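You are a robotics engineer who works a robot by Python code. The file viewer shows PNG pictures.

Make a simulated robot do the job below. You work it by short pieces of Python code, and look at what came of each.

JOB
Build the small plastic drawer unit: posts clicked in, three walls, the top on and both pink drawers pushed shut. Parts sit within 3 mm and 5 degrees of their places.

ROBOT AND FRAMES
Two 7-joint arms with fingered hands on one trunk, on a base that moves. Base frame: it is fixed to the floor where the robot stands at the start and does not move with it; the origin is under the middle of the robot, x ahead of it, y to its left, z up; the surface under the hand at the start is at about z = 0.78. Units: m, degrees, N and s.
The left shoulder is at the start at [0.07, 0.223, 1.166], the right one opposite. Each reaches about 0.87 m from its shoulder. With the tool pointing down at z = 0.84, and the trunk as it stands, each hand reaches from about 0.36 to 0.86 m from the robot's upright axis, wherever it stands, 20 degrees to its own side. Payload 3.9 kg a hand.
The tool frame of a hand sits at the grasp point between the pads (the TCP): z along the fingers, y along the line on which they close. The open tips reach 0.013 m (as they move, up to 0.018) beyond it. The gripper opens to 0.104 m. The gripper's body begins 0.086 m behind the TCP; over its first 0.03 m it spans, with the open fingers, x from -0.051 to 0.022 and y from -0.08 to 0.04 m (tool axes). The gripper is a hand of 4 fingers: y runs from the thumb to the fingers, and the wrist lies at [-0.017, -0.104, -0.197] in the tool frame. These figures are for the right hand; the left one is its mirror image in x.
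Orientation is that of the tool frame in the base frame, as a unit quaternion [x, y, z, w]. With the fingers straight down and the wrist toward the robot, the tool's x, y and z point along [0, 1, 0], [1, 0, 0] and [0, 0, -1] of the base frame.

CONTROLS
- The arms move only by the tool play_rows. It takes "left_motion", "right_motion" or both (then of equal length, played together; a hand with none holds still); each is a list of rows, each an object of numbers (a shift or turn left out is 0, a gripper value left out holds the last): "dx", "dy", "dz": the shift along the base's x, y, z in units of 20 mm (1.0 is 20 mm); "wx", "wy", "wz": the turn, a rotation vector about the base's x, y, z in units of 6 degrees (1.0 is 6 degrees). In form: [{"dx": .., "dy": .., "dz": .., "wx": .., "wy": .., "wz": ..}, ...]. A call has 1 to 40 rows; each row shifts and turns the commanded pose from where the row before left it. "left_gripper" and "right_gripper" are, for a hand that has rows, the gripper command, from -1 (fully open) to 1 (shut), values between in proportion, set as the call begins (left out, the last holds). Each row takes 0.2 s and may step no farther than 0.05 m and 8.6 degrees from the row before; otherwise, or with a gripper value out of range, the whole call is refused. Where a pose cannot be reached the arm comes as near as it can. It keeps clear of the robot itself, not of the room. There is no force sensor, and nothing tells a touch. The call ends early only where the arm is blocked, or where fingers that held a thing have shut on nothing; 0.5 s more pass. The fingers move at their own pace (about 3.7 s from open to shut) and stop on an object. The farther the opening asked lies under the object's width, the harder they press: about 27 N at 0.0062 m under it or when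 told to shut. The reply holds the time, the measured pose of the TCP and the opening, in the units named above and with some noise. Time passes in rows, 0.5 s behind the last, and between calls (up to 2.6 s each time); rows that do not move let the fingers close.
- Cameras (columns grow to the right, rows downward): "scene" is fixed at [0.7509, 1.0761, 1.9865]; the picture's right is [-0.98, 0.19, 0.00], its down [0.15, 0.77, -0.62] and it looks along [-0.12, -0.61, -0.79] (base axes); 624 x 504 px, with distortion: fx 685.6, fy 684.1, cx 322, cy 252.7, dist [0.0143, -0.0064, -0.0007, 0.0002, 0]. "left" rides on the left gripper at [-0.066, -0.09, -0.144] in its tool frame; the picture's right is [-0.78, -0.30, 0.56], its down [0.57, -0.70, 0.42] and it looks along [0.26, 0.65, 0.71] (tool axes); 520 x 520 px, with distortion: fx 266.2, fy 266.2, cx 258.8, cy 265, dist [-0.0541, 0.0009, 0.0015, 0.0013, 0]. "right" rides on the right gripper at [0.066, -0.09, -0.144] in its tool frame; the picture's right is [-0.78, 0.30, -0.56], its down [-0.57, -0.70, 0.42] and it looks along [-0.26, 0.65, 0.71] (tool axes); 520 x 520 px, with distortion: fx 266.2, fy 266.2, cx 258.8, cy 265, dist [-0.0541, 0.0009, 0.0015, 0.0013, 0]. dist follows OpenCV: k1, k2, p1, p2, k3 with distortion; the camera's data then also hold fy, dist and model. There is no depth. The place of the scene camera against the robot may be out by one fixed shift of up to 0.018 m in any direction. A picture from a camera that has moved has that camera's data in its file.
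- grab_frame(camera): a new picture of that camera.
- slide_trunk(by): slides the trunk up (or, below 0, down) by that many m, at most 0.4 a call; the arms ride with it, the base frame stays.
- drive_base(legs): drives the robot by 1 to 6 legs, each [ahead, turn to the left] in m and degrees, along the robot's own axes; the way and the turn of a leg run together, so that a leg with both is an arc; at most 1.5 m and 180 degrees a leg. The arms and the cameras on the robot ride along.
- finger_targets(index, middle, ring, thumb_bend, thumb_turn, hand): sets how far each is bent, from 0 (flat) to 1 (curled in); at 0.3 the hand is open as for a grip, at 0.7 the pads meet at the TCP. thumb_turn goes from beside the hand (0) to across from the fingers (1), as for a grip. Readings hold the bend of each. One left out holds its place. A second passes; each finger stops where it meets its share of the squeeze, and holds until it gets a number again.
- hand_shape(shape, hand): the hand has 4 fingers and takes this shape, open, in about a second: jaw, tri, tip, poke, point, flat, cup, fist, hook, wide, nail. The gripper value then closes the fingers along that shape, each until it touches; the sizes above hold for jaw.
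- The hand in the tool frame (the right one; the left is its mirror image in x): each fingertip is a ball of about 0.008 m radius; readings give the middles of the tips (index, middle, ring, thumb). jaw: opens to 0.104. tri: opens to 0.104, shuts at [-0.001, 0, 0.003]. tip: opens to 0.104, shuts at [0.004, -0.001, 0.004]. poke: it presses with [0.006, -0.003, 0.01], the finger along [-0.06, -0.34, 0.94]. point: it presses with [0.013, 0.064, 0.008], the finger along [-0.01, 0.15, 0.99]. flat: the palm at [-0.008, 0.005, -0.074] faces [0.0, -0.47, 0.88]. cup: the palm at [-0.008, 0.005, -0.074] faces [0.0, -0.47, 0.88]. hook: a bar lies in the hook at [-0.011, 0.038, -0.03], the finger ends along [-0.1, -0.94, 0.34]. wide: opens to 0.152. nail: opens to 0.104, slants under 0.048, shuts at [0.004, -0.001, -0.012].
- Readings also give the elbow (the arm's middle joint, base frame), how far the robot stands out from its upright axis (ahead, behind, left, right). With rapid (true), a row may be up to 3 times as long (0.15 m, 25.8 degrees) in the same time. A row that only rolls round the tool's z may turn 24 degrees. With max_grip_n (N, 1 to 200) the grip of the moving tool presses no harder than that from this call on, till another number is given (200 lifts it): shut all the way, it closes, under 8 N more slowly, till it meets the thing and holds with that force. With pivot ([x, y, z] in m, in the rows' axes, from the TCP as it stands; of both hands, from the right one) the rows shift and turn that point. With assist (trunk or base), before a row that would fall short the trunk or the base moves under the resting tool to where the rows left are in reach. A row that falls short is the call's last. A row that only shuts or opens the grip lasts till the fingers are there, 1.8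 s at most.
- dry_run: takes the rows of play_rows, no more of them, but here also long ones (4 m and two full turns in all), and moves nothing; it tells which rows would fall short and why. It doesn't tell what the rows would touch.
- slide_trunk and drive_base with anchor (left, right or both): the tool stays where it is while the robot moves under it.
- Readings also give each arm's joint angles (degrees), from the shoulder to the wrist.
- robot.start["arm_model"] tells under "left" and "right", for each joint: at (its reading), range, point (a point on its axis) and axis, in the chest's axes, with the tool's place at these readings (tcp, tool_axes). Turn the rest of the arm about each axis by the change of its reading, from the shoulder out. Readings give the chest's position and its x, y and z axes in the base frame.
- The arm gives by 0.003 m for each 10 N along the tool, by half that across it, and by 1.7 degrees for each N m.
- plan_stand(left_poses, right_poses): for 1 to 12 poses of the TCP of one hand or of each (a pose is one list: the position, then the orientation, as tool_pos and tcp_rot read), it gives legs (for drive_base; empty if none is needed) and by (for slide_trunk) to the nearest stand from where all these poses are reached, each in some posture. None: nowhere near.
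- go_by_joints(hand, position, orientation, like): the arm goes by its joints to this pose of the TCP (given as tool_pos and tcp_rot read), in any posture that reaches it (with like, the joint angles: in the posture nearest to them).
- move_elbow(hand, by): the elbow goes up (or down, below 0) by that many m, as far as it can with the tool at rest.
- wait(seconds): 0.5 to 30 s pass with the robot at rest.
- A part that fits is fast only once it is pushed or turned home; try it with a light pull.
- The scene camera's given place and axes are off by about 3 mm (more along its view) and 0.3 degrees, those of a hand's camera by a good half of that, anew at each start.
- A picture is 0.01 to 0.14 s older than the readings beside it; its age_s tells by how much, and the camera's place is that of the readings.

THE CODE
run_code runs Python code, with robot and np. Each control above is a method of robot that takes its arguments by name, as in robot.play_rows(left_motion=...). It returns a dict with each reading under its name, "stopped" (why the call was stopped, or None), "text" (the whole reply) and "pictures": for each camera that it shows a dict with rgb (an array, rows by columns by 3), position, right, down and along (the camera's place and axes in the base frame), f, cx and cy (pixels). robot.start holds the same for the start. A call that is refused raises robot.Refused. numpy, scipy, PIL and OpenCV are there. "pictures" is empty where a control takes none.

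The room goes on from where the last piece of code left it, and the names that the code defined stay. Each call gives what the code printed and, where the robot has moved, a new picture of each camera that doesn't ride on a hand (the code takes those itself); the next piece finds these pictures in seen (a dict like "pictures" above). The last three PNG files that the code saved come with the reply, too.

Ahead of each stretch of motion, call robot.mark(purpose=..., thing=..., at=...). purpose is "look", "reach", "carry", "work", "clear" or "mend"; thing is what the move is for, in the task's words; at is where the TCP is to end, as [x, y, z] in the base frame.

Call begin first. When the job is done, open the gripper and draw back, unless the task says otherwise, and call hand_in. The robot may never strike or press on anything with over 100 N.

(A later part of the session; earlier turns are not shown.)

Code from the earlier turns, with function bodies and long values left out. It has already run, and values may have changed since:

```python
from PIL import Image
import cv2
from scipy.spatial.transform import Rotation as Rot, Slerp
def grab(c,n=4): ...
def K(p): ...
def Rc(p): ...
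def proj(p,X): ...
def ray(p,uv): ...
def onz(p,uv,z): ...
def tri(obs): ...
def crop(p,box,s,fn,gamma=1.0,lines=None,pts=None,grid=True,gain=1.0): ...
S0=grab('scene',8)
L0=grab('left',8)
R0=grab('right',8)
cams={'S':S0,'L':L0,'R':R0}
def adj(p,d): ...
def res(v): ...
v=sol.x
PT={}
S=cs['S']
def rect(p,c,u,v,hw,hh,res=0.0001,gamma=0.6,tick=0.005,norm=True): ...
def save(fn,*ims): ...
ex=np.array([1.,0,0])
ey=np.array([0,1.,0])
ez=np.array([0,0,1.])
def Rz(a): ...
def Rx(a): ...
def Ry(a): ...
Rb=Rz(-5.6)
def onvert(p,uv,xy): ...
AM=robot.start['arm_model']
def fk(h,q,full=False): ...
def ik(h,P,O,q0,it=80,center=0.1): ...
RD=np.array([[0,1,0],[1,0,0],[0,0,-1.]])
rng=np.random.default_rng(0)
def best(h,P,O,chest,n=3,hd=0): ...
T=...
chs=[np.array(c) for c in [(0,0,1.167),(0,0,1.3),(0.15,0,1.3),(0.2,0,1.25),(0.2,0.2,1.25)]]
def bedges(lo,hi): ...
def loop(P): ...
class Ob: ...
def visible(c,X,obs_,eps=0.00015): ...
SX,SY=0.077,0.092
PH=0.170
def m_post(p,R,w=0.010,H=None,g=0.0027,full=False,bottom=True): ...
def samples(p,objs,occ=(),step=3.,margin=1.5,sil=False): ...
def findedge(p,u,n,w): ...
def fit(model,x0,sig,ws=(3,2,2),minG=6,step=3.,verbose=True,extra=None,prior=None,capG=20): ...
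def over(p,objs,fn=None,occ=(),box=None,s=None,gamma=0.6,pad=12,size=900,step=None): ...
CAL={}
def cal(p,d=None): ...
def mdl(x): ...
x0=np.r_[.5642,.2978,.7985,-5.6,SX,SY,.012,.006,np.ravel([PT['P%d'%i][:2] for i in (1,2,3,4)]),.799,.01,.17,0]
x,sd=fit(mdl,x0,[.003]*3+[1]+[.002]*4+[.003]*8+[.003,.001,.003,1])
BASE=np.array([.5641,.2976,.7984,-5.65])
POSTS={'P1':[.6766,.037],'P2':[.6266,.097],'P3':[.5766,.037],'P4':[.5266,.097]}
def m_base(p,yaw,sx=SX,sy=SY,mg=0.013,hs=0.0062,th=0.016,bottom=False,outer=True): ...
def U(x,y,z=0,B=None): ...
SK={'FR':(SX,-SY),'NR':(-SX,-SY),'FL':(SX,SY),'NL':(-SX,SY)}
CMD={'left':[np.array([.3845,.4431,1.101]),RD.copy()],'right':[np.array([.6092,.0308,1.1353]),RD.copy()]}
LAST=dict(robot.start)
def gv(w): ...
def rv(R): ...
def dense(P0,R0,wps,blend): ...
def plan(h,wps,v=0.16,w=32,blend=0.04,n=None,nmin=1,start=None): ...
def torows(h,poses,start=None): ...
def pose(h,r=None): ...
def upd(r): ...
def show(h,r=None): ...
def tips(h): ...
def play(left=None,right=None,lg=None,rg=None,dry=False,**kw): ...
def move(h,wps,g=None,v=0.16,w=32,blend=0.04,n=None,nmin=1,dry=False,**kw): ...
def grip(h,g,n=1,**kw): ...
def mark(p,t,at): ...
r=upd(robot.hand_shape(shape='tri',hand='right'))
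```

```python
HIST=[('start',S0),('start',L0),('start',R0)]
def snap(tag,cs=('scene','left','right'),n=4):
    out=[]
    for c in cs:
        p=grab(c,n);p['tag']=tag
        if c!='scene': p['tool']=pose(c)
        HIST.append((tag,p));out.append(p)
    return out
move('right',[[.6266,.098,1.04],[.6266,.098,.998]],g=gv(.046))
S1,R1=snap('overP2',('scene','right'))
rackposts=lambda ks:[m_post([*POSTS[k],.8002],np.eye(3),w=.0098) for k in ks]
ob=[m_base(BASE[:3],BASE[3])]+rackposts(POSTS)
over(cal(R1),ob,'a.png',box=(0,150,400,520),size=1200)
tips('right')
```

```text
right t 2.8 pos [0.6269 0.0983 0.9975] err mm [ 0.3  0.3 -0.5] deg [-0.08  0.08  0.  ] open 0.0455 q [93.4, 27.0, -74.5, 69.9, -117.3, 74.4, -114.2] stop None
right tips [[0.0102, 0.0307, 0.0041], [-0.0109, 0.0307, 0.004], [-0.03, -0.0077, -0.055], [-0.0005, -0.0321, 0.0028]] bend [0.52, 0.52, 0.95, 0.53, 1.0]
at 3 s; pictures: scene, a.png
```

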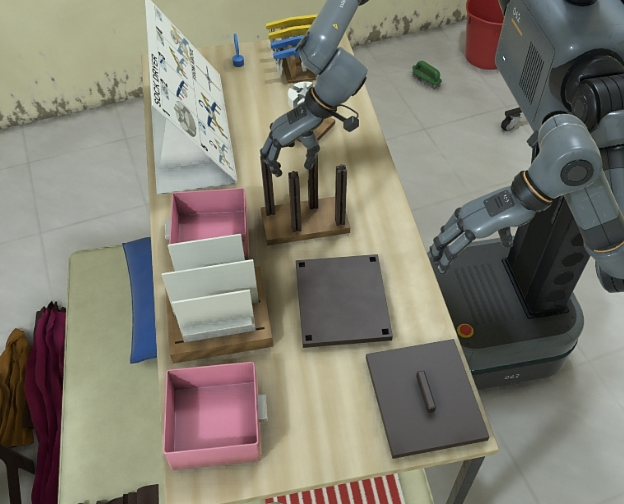

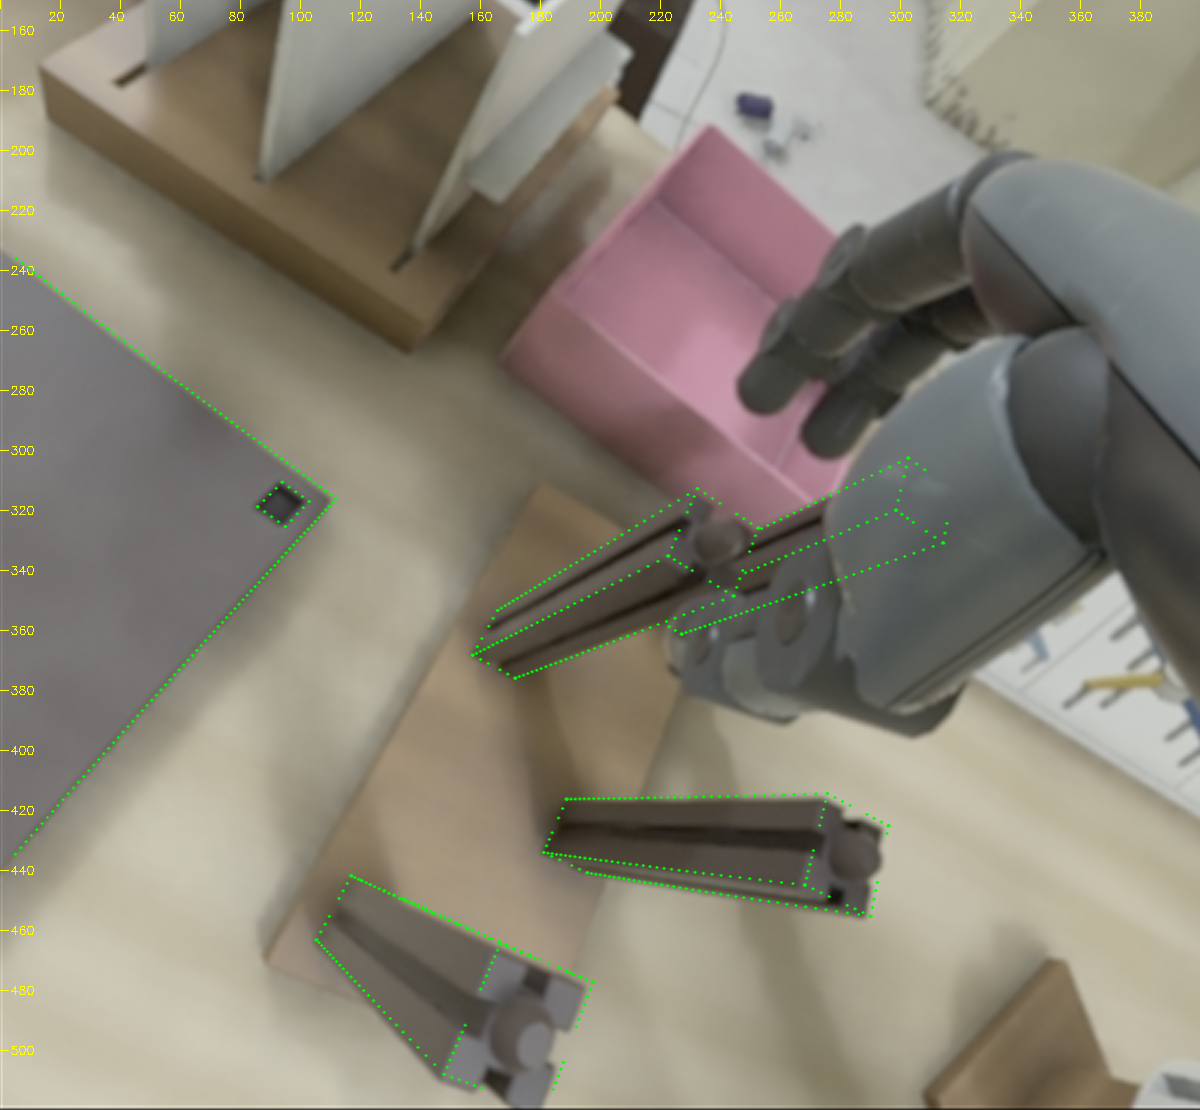

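```python
def polymask(poly):
    m=np.zeros((520,520),np.uint8);cv2.fillPoly(m,[np.array(poly,np.int32)],1);return m.astype(bool)
R1['mask']=polymask([(218,355),(245,340),(270,320),(240,285),(280,220),(330,195),(520,260),(520,520),(450,440),(370,360),(310,400),(220,392)])
SIGC={'scene':[.008]*3+[np.radians(.3)]*3,'left':[.0015,.0015,.002]+[np.radians(.2)]*3};SIGC['right']=SIGC['left']
CN=['scene','left','right']
def mdl(x):
    y=x[18:]
    ob=[m_base(y[:3],y[3],bottom=True,th=y[14])]+[m_post([y[4+2*i],y[5+2*i],y[12]],np.eye(3),.0098,y[13]) for i in range(4)]
    return [(cal(p,x[6*CN.index(p['name']):][:6]),ob,[]) for p in (S0,L0,R0,R1)]
y0=np.r_[BASE,np.ravel(list(POSTS.values())),.8002,.17,.016]
x0=np.r_[np.ravel([CAL[c] for c in CN]),y0]
x,sd=fit(mdl,x0,np.r_[np.ravel([SIGC[c] for c in CN]),[.01]*3,1,[.01]*11],prior=np.r_[np.zeros(18),y0],ws=(3,2,2,1.5))
print(x[:18].reshape(3,6),x[18:],sd*1000,sep='\n')
p=mdl(x)[3][0]
def tipover(p,h,box,s=10,fn='b.png',r=0.008,tp=None):
    a=crop(p,box,s,None,0.7);P,R=p['tool']
    for t in (tp or LAST[h+'_fingertips']):
        C=P+R@np.array(t);d=C-p['position'];d/=np.linalg.norm(d);u=np.cross(d,ez);u/=np.linalg.norm(u);w=np.cross(d,u)
        for q in (proj(p,[C+r*(u*np.cos(k)+w*np.sin(k)) for k in np.linspace(0,6.28,40)])-box[:2])*s: cv2.circle(a,(int(q[0]*16),int(q[1]*16)),14,(0,255,0),-1,cv2.LINE_AA,4)
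    if fn: Image.fromarray(a).save(fn)
    return a
tipover(p,'right',(210,250,310,390),8)
over(p,mdl(x)[3][1],'a.png',box=(60,290,320,520),size=1200)
```

```text
n,med|r| [(391, 0.17), (337, 0.09), (218, 0.11), (408, 0.15)]
[[-0.0007  0.0119  0.0019 -0.0025 -0.0041 -0.0035]
 [ 0.0016  0.001  -0.0005 -0.0018  0.003  -0.0001]
 [ 0.0008 -0.0019 -0.0005 -0.0016 -0.0023  0.0001]]
[ 0.5628  0.2976  0.7981 -5.5015  0.6764  0.0375  0.6262  0.0971  0.576   0.0365  0.5255  0.0964  0.7999  0.1693  0.0143]
[  3.2429   3.8148   1.9563   2.5576   2.1203   1.6457   1.1523   1.1966   1.3776   1.9584   1.5947   1.7756   1.1846   1.1261   1.3456   1.3349
   1.0132   1.3319   1.2294   1.1649   1.3394 108.6911   1.2925   1.2243   1.2576   1.1823   1.2712   1.1774   1.2459   1.142    1.5004   0.7707
   0.445 ]
at 3 s; pictures: b.png, a.png
```

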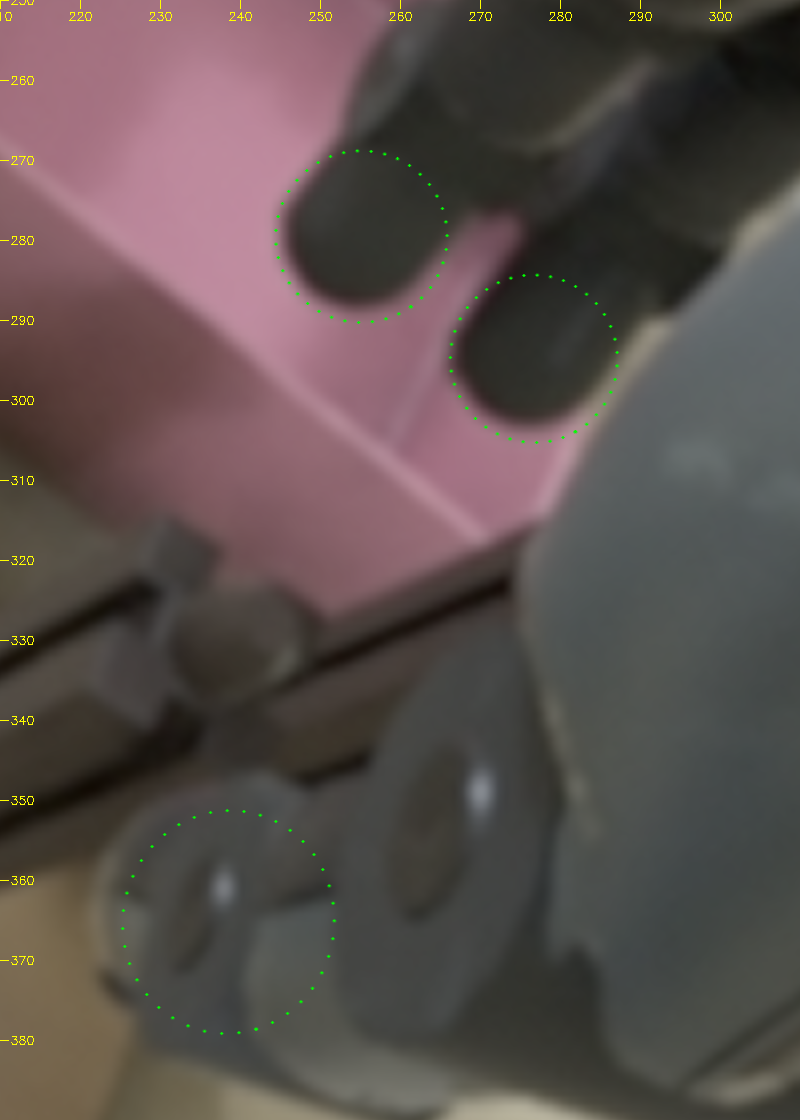

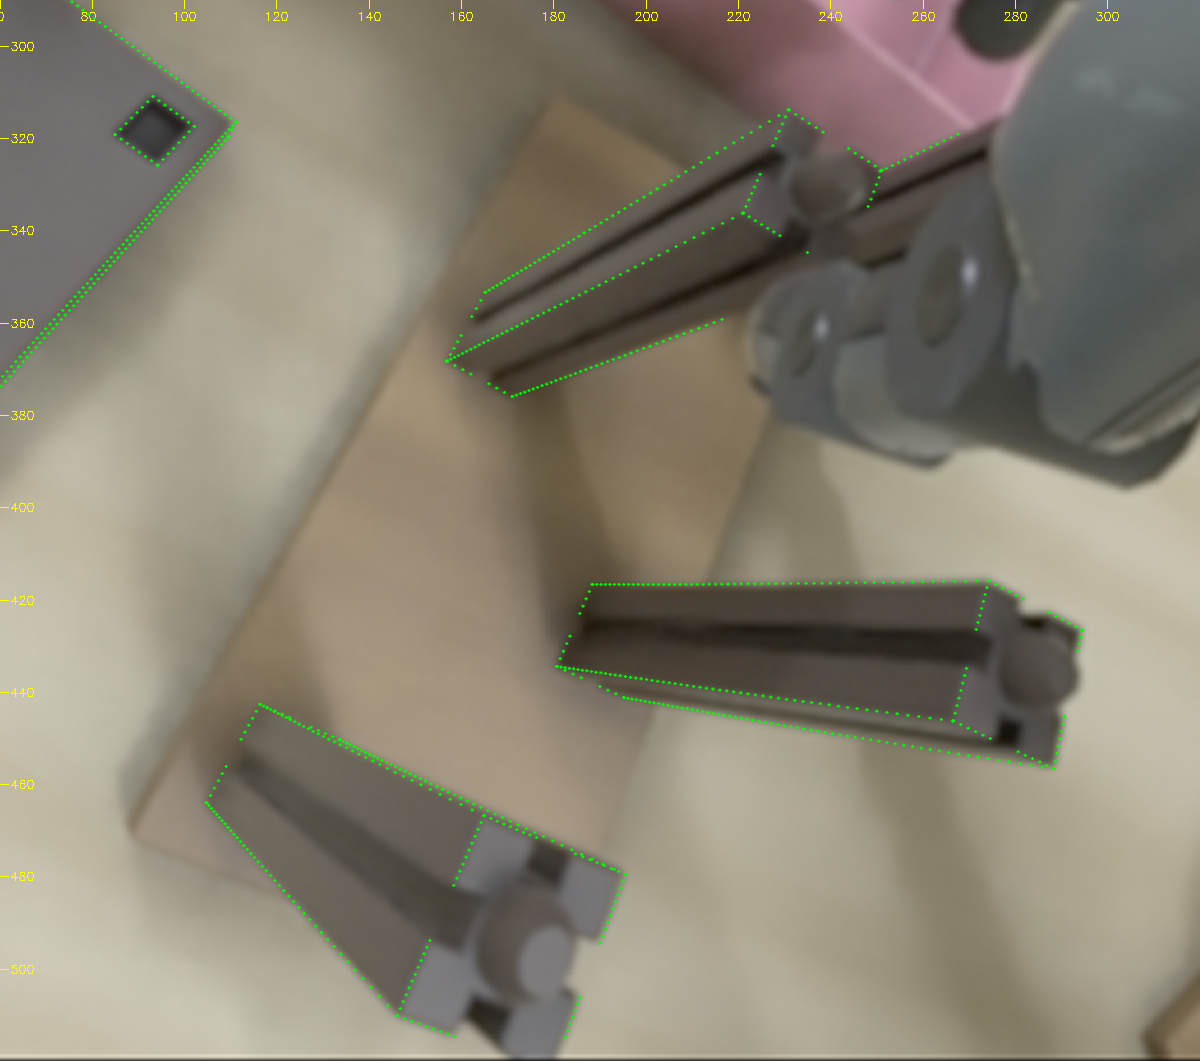

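```python
import inspect
def fit(model,x0,sig,ws=(3,2,2),minG=6,step=3.,verbose=True,extra=None,prior=None,capG=20):
    x0=np.array(x0,float);sig=np.array(sig,float);x=x0.copy();pr=x0 if prior is None else np.array(prior,float);In=np.eye(len(x))
    for w in ws:
        M=[]
        for p,objs,occ in model(x):
            I,Tt,u,n=samples(p,objs,occ,step)
            if len(I)==0: M.append(None);continue
            off,g=findedge(p,u,n,w);ok=g>minG
            M.append((I[ok],Tt[ok],(u+off[:,None]*n)[ok],n[ok],np.minimum(g[ok]/capG,1)*p.get('wt',1)) if ok.any() else None)
        def rr(x,parts=False):
            r=[]
            for (p,objs,occ),m in zip(model(x),M):
                if m is None: r.append(np.zeros(1));continue
                I,Tt,ut,n,wt=m;E=np.concatenate([o.E for o in objs]);X=E[I,0]*(1-Tt)+E[I,1]*Tt
                r.append(((proj(p,X)-ut)*n).sum(1)*wt)
            return r if parts else np.concatenate(r)
        for it in range(4):
            r=rr(x);J=np.stack([(rr(x+In[i]*sig[i]*1e-3)-r)/1e-3 for i in range(len(x))],1)
            H0=In.copy();z=(x-pr)/sig
            if extra:
                re=extra(x);Je=np.stack([(extra(x+In[i]*sig[i]*1e-3)-re)/1e-3 for i in range(len(x))],1);H0=H0+Je.T@Je;z=z+Je.T@re
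            d=np.zeros(len(x))
            for k in range(6):
                e=r+J@d;W=1/(1+(e/(0.18*w))**2)/0.6**2
                Hh=J.T@(J*W[:,None])+H0;d=np.linalg.solve(Hh,-J.T@(W*r)-z)
            x=x+d*sig
            if np.abs(J@d).max()<0.03: break
    sd=np.sqrt(np.diag(np.linalg.inv(Hh)))*sig
    if verbose: print('n,med|r|',[(len(r),round(float(np.median(np.abs(r))),2)) for r in rr(x,True)],extra(x).round(1) if extra else '')
    return x,sd
def ballfit(p,C,a0=40,a1=215):
    c=proj(cal(p),C)[0];r=0.0072*266/np.linalg.norm(C-p['position']);a=np.radians(np.linspace(a0,a1,24));n=np.stack([np.cos(a),np.sin(a)],1)
    for k in range(3):
        off,g=findedge(p,c+r*n,n,2.5);ok=g>4;d=np.linalg.lstsq(np.c_[n,np.ones(len(n))][ok],off[ok],rcond=None)[0];c=c+d[:2];r+=d[2]
    return c,r
TIPOBS=[]
for t in LAST['right_fingertips'][:2]:
    C=R1['tool'][0]+R1['tool'][1]@np.array(t);c,r=ballfit(R1,C);print(c,r);TIPOBS.append((R1,C,c))
def tipres(x): return np.concatenate([(proj(cal(p,x[6*CN.index(p['name']):][:6]),C)[0]-c)/0.4 for p,C,c in TIPOBS])
x,sd=fit(mdl,x,np.r_[np.ravel([SIGC[c] for c in CN]),[.01]*3,1,[.01]*11],prior=np.r_[np.zeros(18),y0],ws=(2,1.5),extra=tipres)
print(x[:18].reshape(3,6),x[18:],sep='\n')
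for i,c in enumerate(CN): CAL[c]=x[6*i:6*i+6].copy()
BASE=x[18:22].copy()
for i,k in enumerate(POSTS): POSTS[k]=x[22+2*i:24+2*i].copy()
assert np.linalg.norm(POSTS['P2']-[.6257,.0967])<0.001
move('right',[[POSTS['P2'][0]-.0002,POSTS['P2'][1]+.0007,.948]],v=0.1)
grip('right',1,2);tips('right')
S2,R2=snap('gripP2',('scene','right'))
over(cal(R2),rackposts(POSTS),'a.png',box=(120,230,330,420),size=1000)
```

```text
[254.6961 279.1015] 9.488082636816012
[275.9601 294.0533] 9.428379245741908
n,med|r| [(391, 0.17), (335, 0.09), (216, 0.12), (407, 0.15)] [-0.3 -0.3  0.3  0.4]
[[-0.0006  0.0115  0.0019 -0.0024 -0.004  -0.0032]
 [ 0.0017  0.001  -0.0009 -0.0015  0.0033  0.    ]
 [ 0.0012 -0.0016 -0.0009 -0.0019 -0.0021  0.0002]]
[ 0.5625  0.2972  0.7984 -5.5215  0.676   0.0371  0.6258  0.0967  0.5756  0.0361  0.5251  0.0961  0.8002  0.1693  0.0143]
right t 4.2 pos [0.6266 0.0965 0.9467] err mm [ 1.  -0.9 -1.3] deg [-0.08  0.08 -0.  ] open 0.0455 q [90.0, 25.5, -77.5, 70.1, -120.4, 70.7, -111.1] stop None
right t 6.3 pos [0.6267 0.0964 0.9468] err mm [ 1.1 -1.  -1.2] deg [-0.08  0.08 -0.  ] open 0.0124 q [90.0, 25.6, -77.5, 70.1, -120.5, 70.7, -111.1] stop None
right tips [[0.0081, 0.0153, 0.0044], [-0.0118, 0.0143, 0.0038], [-0.03, -0.0071, -0.0599], [-0.0001, -0.0153, 0.0027]] bend [0.65, 0.65, 0.99, 0.65, 1.0]
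at 6 s; pictures: scene, a.png
```

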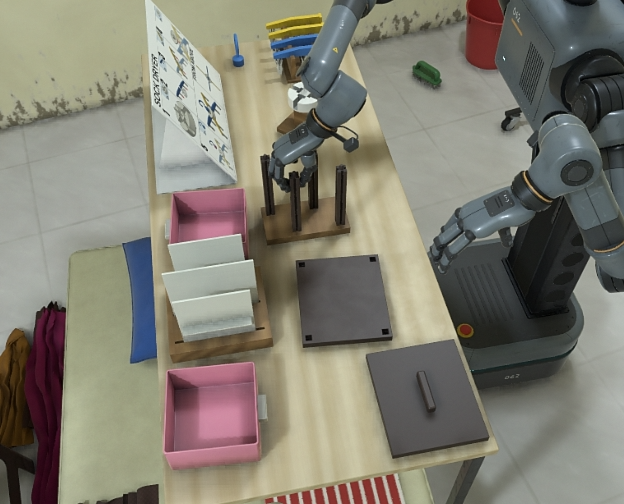

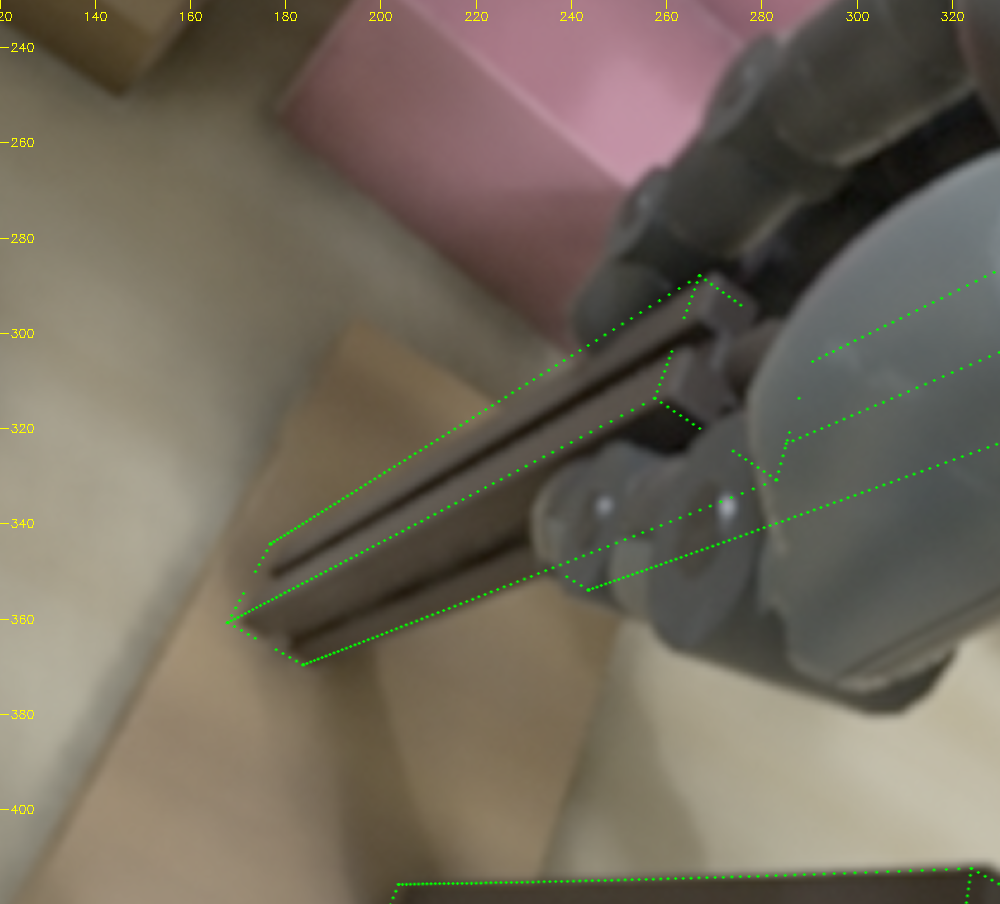

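```python
MASKR=polymask([(228,335),(245,318),(268,318),(278,300),(282,285),(266,282),(238,300),(236,290),(255,255),(280,232),(330,195),(520,260),(520,520),(450,440),(370,360),(310,385),(262,368),(232,352)])
MASKL=np.roll(MASKR[:,::-1],-1,axis=1)
MASK={'left':MASKL,'right':MASKR}
def rot(v): return cv2.Rodrigues(np.radians(np.array(v,float)))[0]
def fitobj(mk,pics,p0,R0,occ=(),sp=0.004,sr=2.,ws=(4,2.5,1.5,1.5),piv=(0,0,0),**kw):
    piv=np.array(piv,float);c0=np.array(p0)+R0@piv
    def ps(x): R=rot(x[3:])@R0;return c0+x[:3]-R@piv,R
    def m(x):
        o=mk(*ps(x));return [(p,[o],occ) for p in pics]
    x,sd=fit(m,np.zeros(6),np.r_[np.ones(3)*sp,np.ones(3)*sr],ws=ws,**kw)
    p,R=ps(x);print(' obj',p,'rot',rv(R).round(2),'sd',(sd[:3]*1000).round(2),sd[3:].round(2));return p,R
mp=lambda p,R:m_post(p,R,.0098,.1695)
L2,=snap('gripP2',('left',))
R2['mask']=MASKR
pics=[cal(p) for p in (S2,L2,R2)]
pp,pR=fitobj(mp,pics,[*POSTS['P2'],.8002],np.eye(3))
save('a.png',*[over(p,[mp(pp,pR)],size=700) for p in pics])
```

```text
n,med|r| [(52, 0.27), (51, 0.15), (61, 0.09)] 
 obj [0.6253 0.096  0.8009] rot [-0.17 -0.24 -1.32] sd [0.47 0.47 0.81] [0.23 0.26 0.74]
at 6 s; pictures: a.png
```

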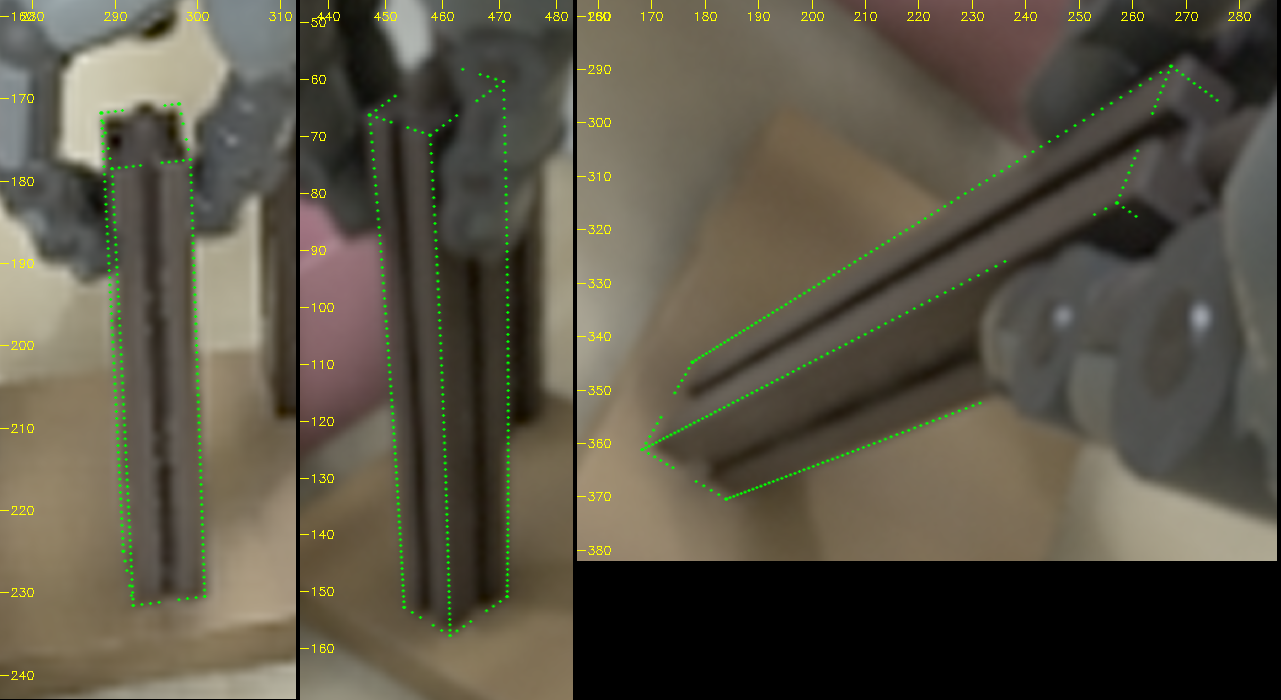

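```python
def inhand(h,p,R):
    P,O=pose(h);return O.T@(p-P),O.T@R
def held(h,G):
    P,O=pose(h);return P+O@G[0],O@G[1]
def toolfor(G,p,R):
    O=R@G[1].T;return np.array(p)-O@G[0],O
G=inhand('right',pp,pR)
tp,tR=toolfor(G,U(*SK['FR'],.026),Rz(BASE[3]))
mark('carry','post',tp-[0,0,.026])
c=CMD['right'][0]
move('right',[(c+[0,0,.022],RD),c+[0,0,.045],(tp+[0,0,.02],tR),tp],v=0.1,blend=.02)
tips('right')
S3,L3,R3=snap('overFR');R3['mask']=MASKR
pics=[cal(p) for p in (S3,L3,R3)]
pp,pR=fitobj(mp,pics,*held('right',G),piv=(0,0,.14),ws=(6,4,2.5,1.5,1.5))
print('target',U(*SK['FR']))
save('a.png',*[over(p,[mp(pp,pR)],size=700,pad=22) for p in pics])
```

```text
right t 8.7 pos [0.6324 0.1979 0.9695] err mm [ 0.1 -0.2 -0.8] deg [-0.1   0.01  0.06] open 0.0124 q [97.5, 3.0, -75.3, 41.2, -118.5, 72.8, -113.7] stop None
right tips [[0.0081, 0.0153, 0.0044], [-0.0118, 0.0143, 0.0038], [-0.0302, -0.0051, -0.0641], [-0.0001, -0.0153, 0.0027]] bend [0.65, 0.65, 1.0, 0.65, 1.0]
n,med|r| [(53, 0.12), (75, 0.35), (91, 0.08)] 
 obj [0.6281 0.1966 0.8248] rot [-0.45  1.08 -7.2 ] sd [0.29 0.26 0.69] [0.19 0.21 0.61]
target [0.6303 0.1982 0.7984]
at 9 s; pictures: scene, a.png
```

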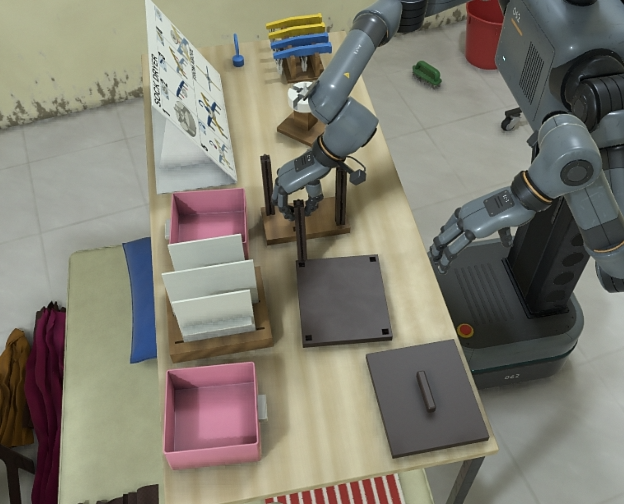

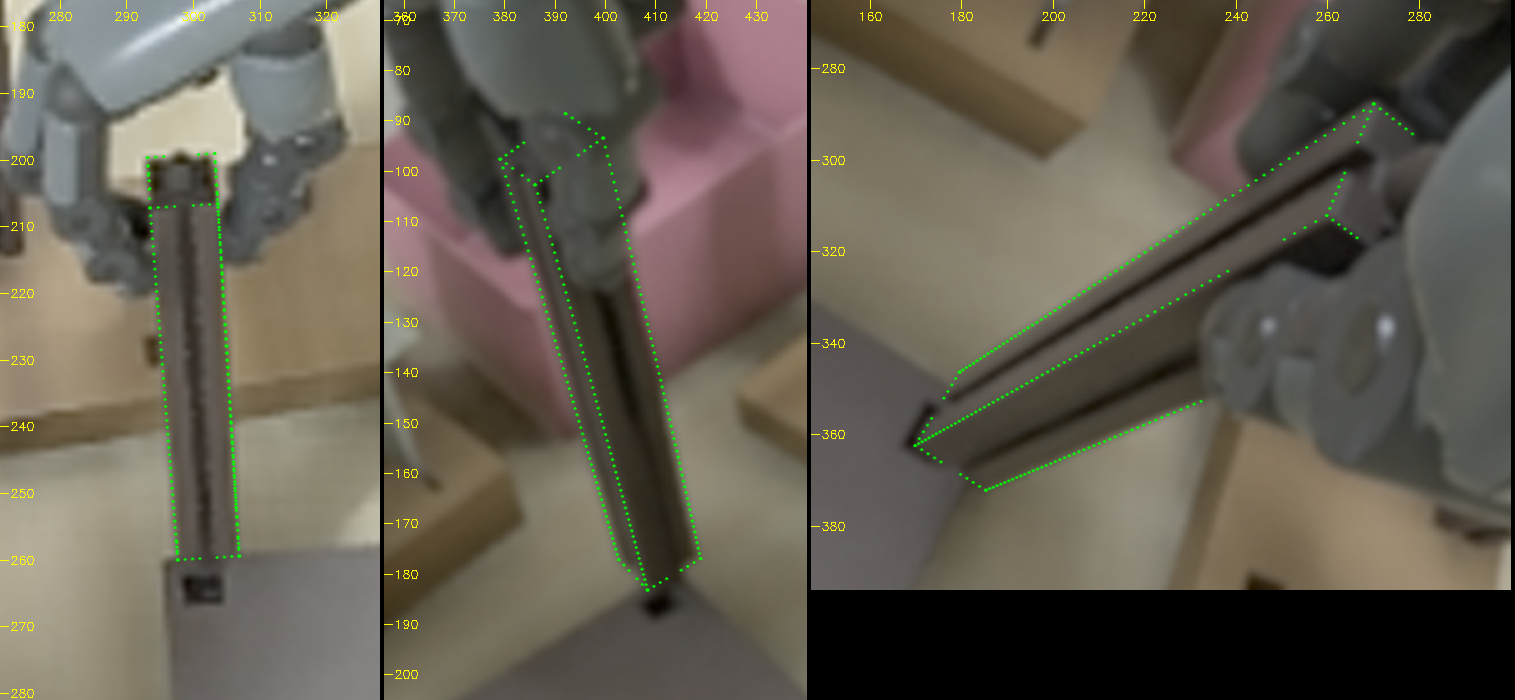

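```python
def m_hand(h,tool=None,w=0.02,jaw=False):
    P,O=tool or pose(h);a=w/2
    B=[[[-.042 if jaw else -.022,a-.002,-.02],[.02,a+.03,.014]],[[-.052,a-.002,-.09],[.027,a+.05,-.02]],[[-.014,-a-.03,-.02],[.014,-a+.002,.014]],[[-.018,-a-.05,-.07],[.022,-a+.002,-.02]],[[-.052,-.085,-.14],[.025,.05,-.06]],[[-.06,-.16,-.26],[.03,-.02,-.14]],[[.04,-.115,-.17],[.09,-.07,-.125]]]
    B=np.array(B)
    if h=='left': B[:,:,0]=-B[:,::-1,0]
    return Ob(P,O,B,[])
def anchor(p,objs,occ=(),sp=0.0007,sr=0.08,ws=(2.5,1.5),verbose=True):
    def m(x): return [(cal(p,np.r_[x[:3],np.radians(x[3:])]),objs,occ)]
    x,sd=fit(m,np.zeros(6),[sp]*3+[sr]*3,ws=ws,verbose=False)
    q=m(x)[0][0];c=objs[0].p
    if verbose: print(' anchor',p['name'],(x[:3]*1000).round(2),x[3:].round(3),'px',(proj(q,c)-proj(p,c)).round(2))
    return q
def withocc(p):
    return [m_hand(h) for h in ('left','right') if h!=p['name']]
def fitobj(mk,pics,p0,R0,occ=(),sp=0.004,sr=2.,ws=(4,2.5,1.5,1.5),piv=(0,0,0),hands=True,**kw):
    piv=np.array(piv,float);c0=np.array(p0)+R0@piv
    oc=[list(occ)+(withocc(p) if hands else []) for p in pics]
    def ps(x): R=rot(x[3:])@R0;return c0+x[:3]-R@piv,R
    def m(x):
        o=mk(*ps(x));return [(p,[o],c) for p,c in zip(pics,oc)]
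    x,sd=fit(m,np.zeros(6),np.r_[np.ones(3)*sp,np.ones(3)*sr],ws=ws,**kw)
    p,R=ps(x);print(' obj',p,'rot',rv(R).round(2),'sd',(sd[:3]*1000).round(2),sd[3:].round(2));return p,R
mb=lambda:m_base(BASE[:3],BASE[3],bottom=True,th=.0145)
pics=[anchor(cal(p),[mb()],[mp(pp,pR)]+withocc(p)) for p in (S3,L3,R3)]
pp,pR=fitobj(mp,pics,pp,pR,ws=(2,1.5))
for sub in ([0,1],[0,2],[1,2]): fitobj(mp,[pics[i] for i in sub],pp,pR,ws=(2,1.5))
ims=[]
for p in pics:
    u=proj(p,pp-[0,0,.012])[0].astype(int);ims.append(over(p,[mp(pp,pR),mb()],box=(u[0]-16,u[1]-16,u[0]+16,u[1]+16),s=15,step=1.2,gamma=.45))
save('a.png',*ims)
over(pics[2],[mb()]+rackposts(['P1','P3','P4']),'b.png',box=(0,200,400,520),s=3)
```

```text
anchor scene [0.03 0.02 0.19] [-0.003 -0.004  0.011] px [[ 0.04 -0.04]]
 anchor left [ 0.1   0.03 -0.06] [-0.005 -0.002 -0.012] px [[-0.05 -0.02]]
 anchor right [-0.75  0.22  1.41] [-0.014  0.048  0.034] px [[-0.65  0.58]]
n,med|r| [(37, 0.09), (58, 0.32), (100, 0.1)] 
 obj [0.6283 0.1971 0.825 ] rot [-0.28  0.93 -7.35] sd [0.34 0.29 0.84] [0.22 0.28 0.61]
n,med|r| [(37, 0.06), (58, 0.16)] 
 obj [0.6281 0.1961 0.8253] rot [-0.62  0.86 -8.28] sd [0.41 0.43 1.45] [0.32 0.36 1.  ]
n,med|r| [(37, 0.08), (100, 0.09)] 
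 obj [0.6283 0.197  0.8249] rot [-0.32  0.96 -7.07] sd [0.35 0.33 0.9 ] [0.24 0.29 0.65]
n,med|r| [(58, 0.35), (97, 0.06)] 
 obj [0.6294 0.196  0.8233] rot [-0.32  1.06 -6.79] sd [0.7  0.56 1.34] [0.35 0.48 0.69]
at 9 s; pictures: a.png, b.png
```

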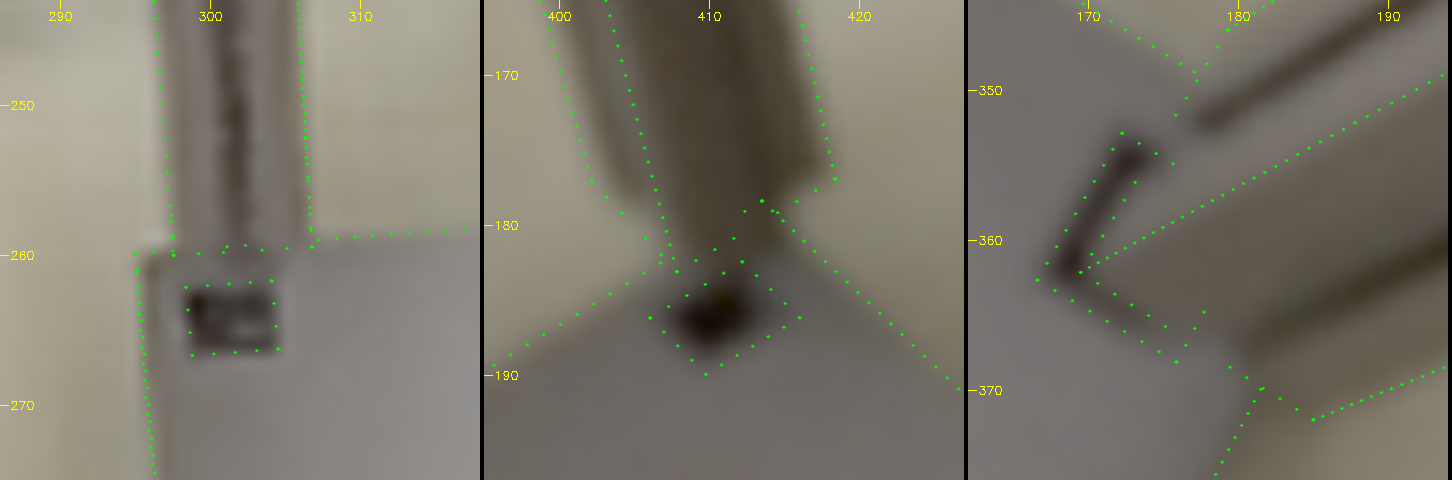

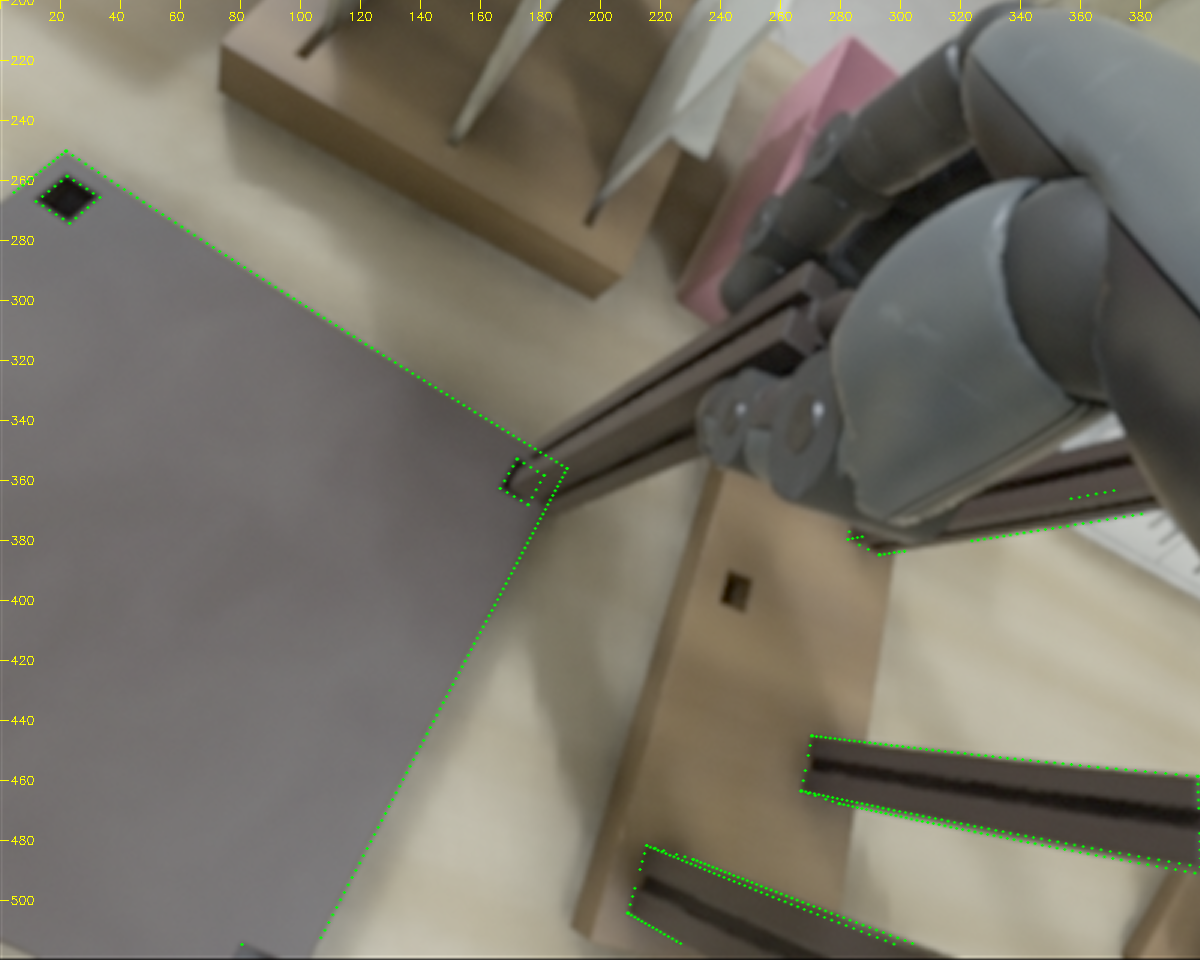

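```python
oc3={p['name']:withocc(p) for p in (S3,L3,R3)}
def mdl(x):
    y=x[18:]
    b=m_base(y[:3],y[3],y[21],y[22],y[23],y[24],bottom=True,th=y[14]);ps=[m_post([y[4+2*i],y[5+2*i],y[12]],np.eye(3),y[25],y[13]) for i in range(4)]
    hp=m_post(y[15:18],rot(y[18:21]),y[25],y[13])
    C=lambda p:cal(p,x[6*CN.index(p['name']):][:6])
    r=[ps[0],ps[2],ps[3]]
    return [(C(p),[b]+ps,[]) for p in (S0,L0,R0,R1)]+[(C(R2),[b]+r,[ps[1]]),(C(R3),[b,hp]+r,[]),(C(S3),[hp],oc3['scene']),(C(L3),[hp],oc3['left'])]
y0=np.r_[BASE,np.ravel(list(POSTS.values())),.8002,.1695,.0145,pp,rv(pR),SX,SY,.013,.0062,.0098]
x0=np.r_[np.ravel([CAL[c] for c in CN]),y0]
x,sd=fit(mdl,x0,np.r_[np.ravel([SIGC[c] for c in CN]),[.01]*3,1,[.01]*11,[.01]*3,[2]*3,[.001]*5],prior=np.r_[np.zeros(18),y0],ws=(2,2,1.5),extra=tipres)
print(x[:18].reshape(3,6),x[18:],sd*1000,sep='\n')
p=mdl(x)[5][0];y=x[18:]
print('socket',U(y[21],-y[22],0,y[:4]))
save('a.png',rect(p,[*y[6:8],y[12]],-ey,-ex,.015,.015,tick=.0025),rect(p,U(y[21],y[22],0,y[:4]),-Rb[:,1],-Rb[:,0],.015,.015,tick=.0025),rect(mdl(x)[4][0],U(y[21],-y[22],0,y[:4]),-Rb[:,1],-Rb[:,0],.015,.015,tick=.0025))
```

```text
n,med|r| [(391, 0.2), (334, 0.08), (212, 0.12), (395, 0.22), (245, 0.34), (406, 0.08), (27, 0.15), (58, 0.25)] [-0.  -0.3  0.3  0.7]
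[[ 0.0024  0.0164 -0.0008  0.0011 -0.0062 -0.0061]
 [ 0.0018  0.0008 -0.0028 -0.0047  0.0035 -0.0044]
 [ 0.0007 -0.0007 -0.001   0.0028  0.0001 -0.004 ]]
[ 0.5622  0.2965  0.7976 -5.2171  0.6771  0.0364  0.6264  0.0961  0.5764  0.0355  0.5257  0.0954  0.8009  0.1683  0.014   0.6285  0.1962  0.8261
 -0.5563  0.8743 -6.4746  0.0774  0.0929  0.0129  0.0063  0.0096]
[  2.8784   3.7095   2.1205   2.5501   1.9565   1.1568   0.9564   1.0717   1.1563   1.671    1.4056   1.4039   0.2724   0.2699   1.1679   0.5663
   0.7826   0.7549   0.678    0.5191   0.8887  56.5502   0.7295   0.4833   0.7261   0.4725   0.7341   0.5159   0.7294   0.4951   0.9793   0.6039
   0.4537   0.7858   0.5835   1.2917 229.4177 304.2916 695.615    0.1724   0.1452   0.127    0.1125   0.0287]
socket [0.6308 0.197  0.7976]
at 9 s; pictures: a.png
```

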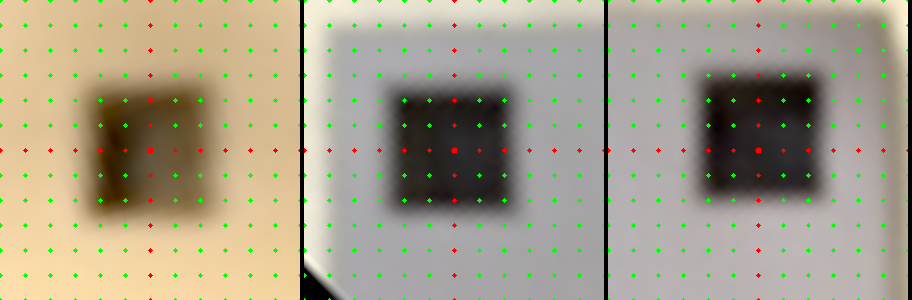

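```python
for p in (R1,R2,R3):
    P,O=p['tool'];print(O.T@(p['position']-P),(Rc(p)@O).ravel())
def mdl(x):
    y=x[18:44];e=x[44:].reshape(-1,6)
    b=m_base(y[:3],y[3],y[21],y[22],y[23],y[24],bottom=True,th=y[14]);ps=[m_post([y[4+2*i],y[5+2*i],y[12]],np.eye(3),y[25],y[13]) for i in range(4)]
    hp=m_post(y[15:18],rot(y[18:21]),y[25],y[13])
    C=lambda p,k=None:cal(p,x[6*CN.index(p['name']):][:6]+(0 if k is None else e[k]))
    r=[ps[0],ps[2],ps[3]]
    return [(C(p,k),[b]+ps,[]) for p,k in ((S0,None),(L0,None),(R0,0),(R1,1))]+[(C(R2,2),[b]+r,[ps[1]]),(C(R3,3),[b,hp]+r,[]),(C(S3),[hp],oc3['scene']),(C(L3),[hp],oc3['left'])]
x0=np.r_[np.ravel([CAL[c] for c in CN]),y0,np.zeros(24)]
x,sd=fit(mdl,x0,np.r_[np.ravel([SIGC[c] for c in CN]),[.01]*3,1,[.01]*11,[.01]*3,[2]*3,[.001]*5,([.0007]*3+[.002]*3)*4],prior=np.r_[np.zeros(18),y0,np.zeros(24)],ws=(2,2,1.5),extra=tipres)
print(x[:18].reshape(3,6),x[18:44],x[44:].reshape(-1,6)*1000,sep='\n')
p=mdl(x)[5][0];y=x[18:]
print('socket',U(y[21],-y[22],0,y[:4]))
save('a.png',rect(p,[*y[6:8],y[12]],-ey,-ex,.015,.015,tick=.0025),rect(p,U(y[21],y[22],0,y[:4]),-Rb[:,1],-Rb[:,0],.015,.015,tick=.0025),rect(mdl(x)[4][0],U(y[21],-y[22],0,y[:4]),-Rb[:,1],-Rb[:,0],.015,.015,tick=.0025),rect(p,U(y[21],-y[22],0,y[:4]),-Rb[:,1],-Rb[:,0],.015,.015,tick=.0025))
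over(mdl(x)[4][0],mdl(x)[4][1],'b.png',box=(0,200,400,520),s=3)
```

```text
[ 0.0664 -0.0907 -0.1426] [-0.7762  0.2946 -0.5574 -0.5716 -0.7019  0.425  -0.266   0.6485  0.7132]
[ 0.0657 -0.0911 -0.1433] [-0.7763  0.2946 -0.5573 -0.5722 -0.7004  0.4267 -0.2647  0.6501  0.7123]
[ 0.0663 -0.0921 -0.1444] [-0.7763  0.2966 -0.5563 -0.5728 -0.7004  0.4258 -0.2633  0.6492  0.7136]
n,med|r| [(392, 0.18), (337, 0.09), (215, 0.1), (407, 0.11), (371, 0.1), (427, 0.09), (36, 0.12), (58, 0.31)] [-0.2 -0.3  0.3  0.3]
[[-0.0032  0.0121  0.002  -0.0012 -0.0028 -0.0009]
 [ 0.0009  0.0003 -0.0007 -0.0001  0.0046 -0.0004]
 [ 0.0004 -0.0016 -0.0008 -0.0019  0.002   0.001 ]]
[ 0.5634  0.2964  0.7994 -5.6078  0.6762  0.0366  0.6259  0.0963  0.5757  0.0361  0.5258  0.0961  0.8021  0.169   0.0142  0.6287  0.1964  0.8265
 -0.3882  0.9525 -7.1915  0.0771  0.0922  0.0129  0.0063  0.0097]
[[-0.1654  0.0289 -0.2818 -0.5155  0.0752  0.3514]
 [ 0.9924 -0.2034 -0.3746  0.296   0.0211 -0.2724]
 [-1.2586  0.1234 -0.4386 -0.1672 -0.2367 -0.2887]
 [ 0.4295 -0.2111  1.0562 -0.3138  0.6389  0.5311]]
socket [0.6311 0.1971 0.7994]
at 9 s; pictures: a.png, b.png
```

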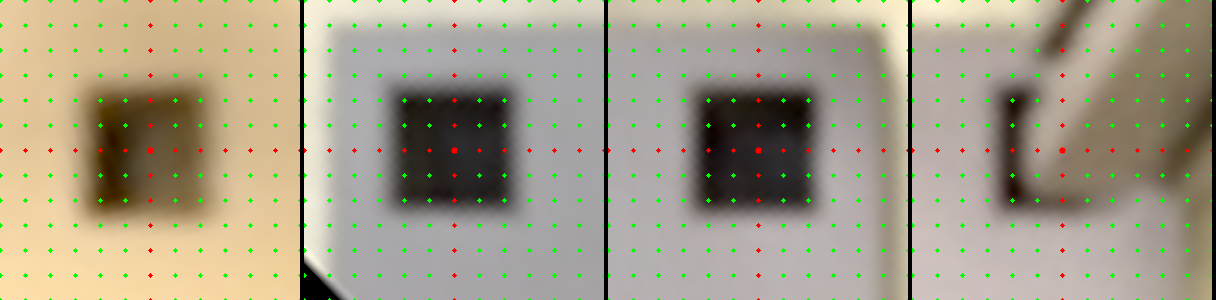

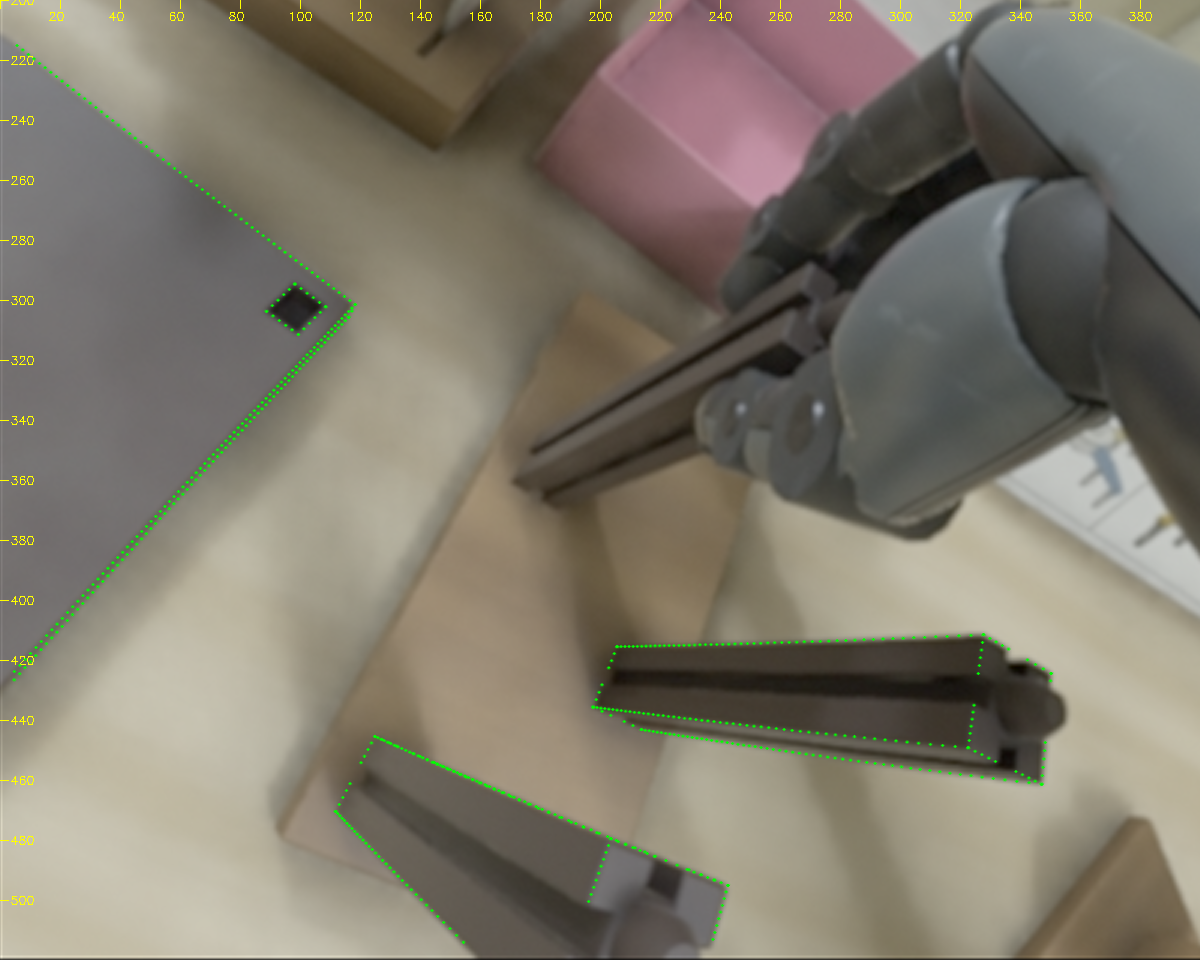

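```python
R0['cmd']=(np.array([.6092,.0308,1.1353]),RD);R1['cmd']=(np.array([.6266,.098,.998]),RD);R2['cmd']=(np.array([POSTS['P2'][0]-.0002,POSTS['P2'][1]+.0007,.948]),RD);R3['cmd']=tuple(CMD['right'])
for p in (L0,L2,L3): p['cmd']=tuple(CMD['left'])
M=mdl(x)
for k in (2,3,4,5):
    p=M[k][0];P,O=p['cmd'];print(O.T@(p['position']-P),(Rc(p)@O).ravel())
print()
for p in (R0,R1,R2,R3,L0,L2,L3):
    P,O=p['cmd'];print(O.T@(p['position']-P),(Rc(p)@O).ravel())
```

```text
[ 0.0664 -0.09   -0.1449] [-0.776   0.2946 -0.5577 -0.5715 -0.7026  0.4241 -0.2669  0.6478  0.7135]
[ 0.0672 -0.0893 -0.1445] [-0.7753  0.2936 -0.5592 -0.5712 -0.7037  0.4225 -0.2695  0.647   0.7133]
[ 0.0667 -0.0899 -0.1431] [-0.7754  0.2937 -0.559  -0.5717 -0.7025  0.4238 -0.2682  0.6482  0.7126]
[ 0.0666 -0.0904 -0.1446] [-0.7751  0.2947 -0.5589 -0.5725 -0.7017  0.4241 -0.2672  0.6487  0.7126]

[ 0.0654 -0.0904 -0.1433] [-0.7758  0.2969 -0.5568 -0.5731 -0.7006  0.425  -0.2639  0.6488  0.7137]
[ 0.0669 -0.0902 -0.1421] [-0.7754  0.2954 -0.558  -0.5722 -0.7025  0.4232 -0.267   0.6475  0.7138]
[ 0.0649 -0.0898 -0.1421] [-0.7755  0.2954 -0.558  -0.5728 -0.701   0.4249 -0.2657  0.6491  0.7128]
[ 0.0662 -0.0921 -0.1435] [-0.775   0.2975 -0.5576 -0.5743 -0.6998  0.4248 -0.2639  0.6494  0.7132]
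[-0.0654 -0.0898 -0.1462] [-0.7755 -0.2954  0.558   0.5728 -0.7009  0.4249  0.2656  0.6492  0.7128]
[-0.0652 -0.0896 -0.1461] [-0.7756 -0.2955  0.5578  0.5727 -0.701   0.4249  0.2655  0.649   0.7129]
[-0.0651 -0.0896 -0.146 ] [-0.7754 -0.2955  0.558   0.5728 -0.701   0.4248  0.2656  0.6491  0.7129]
at 9 s; pictures: none, as the robot has not moved
```

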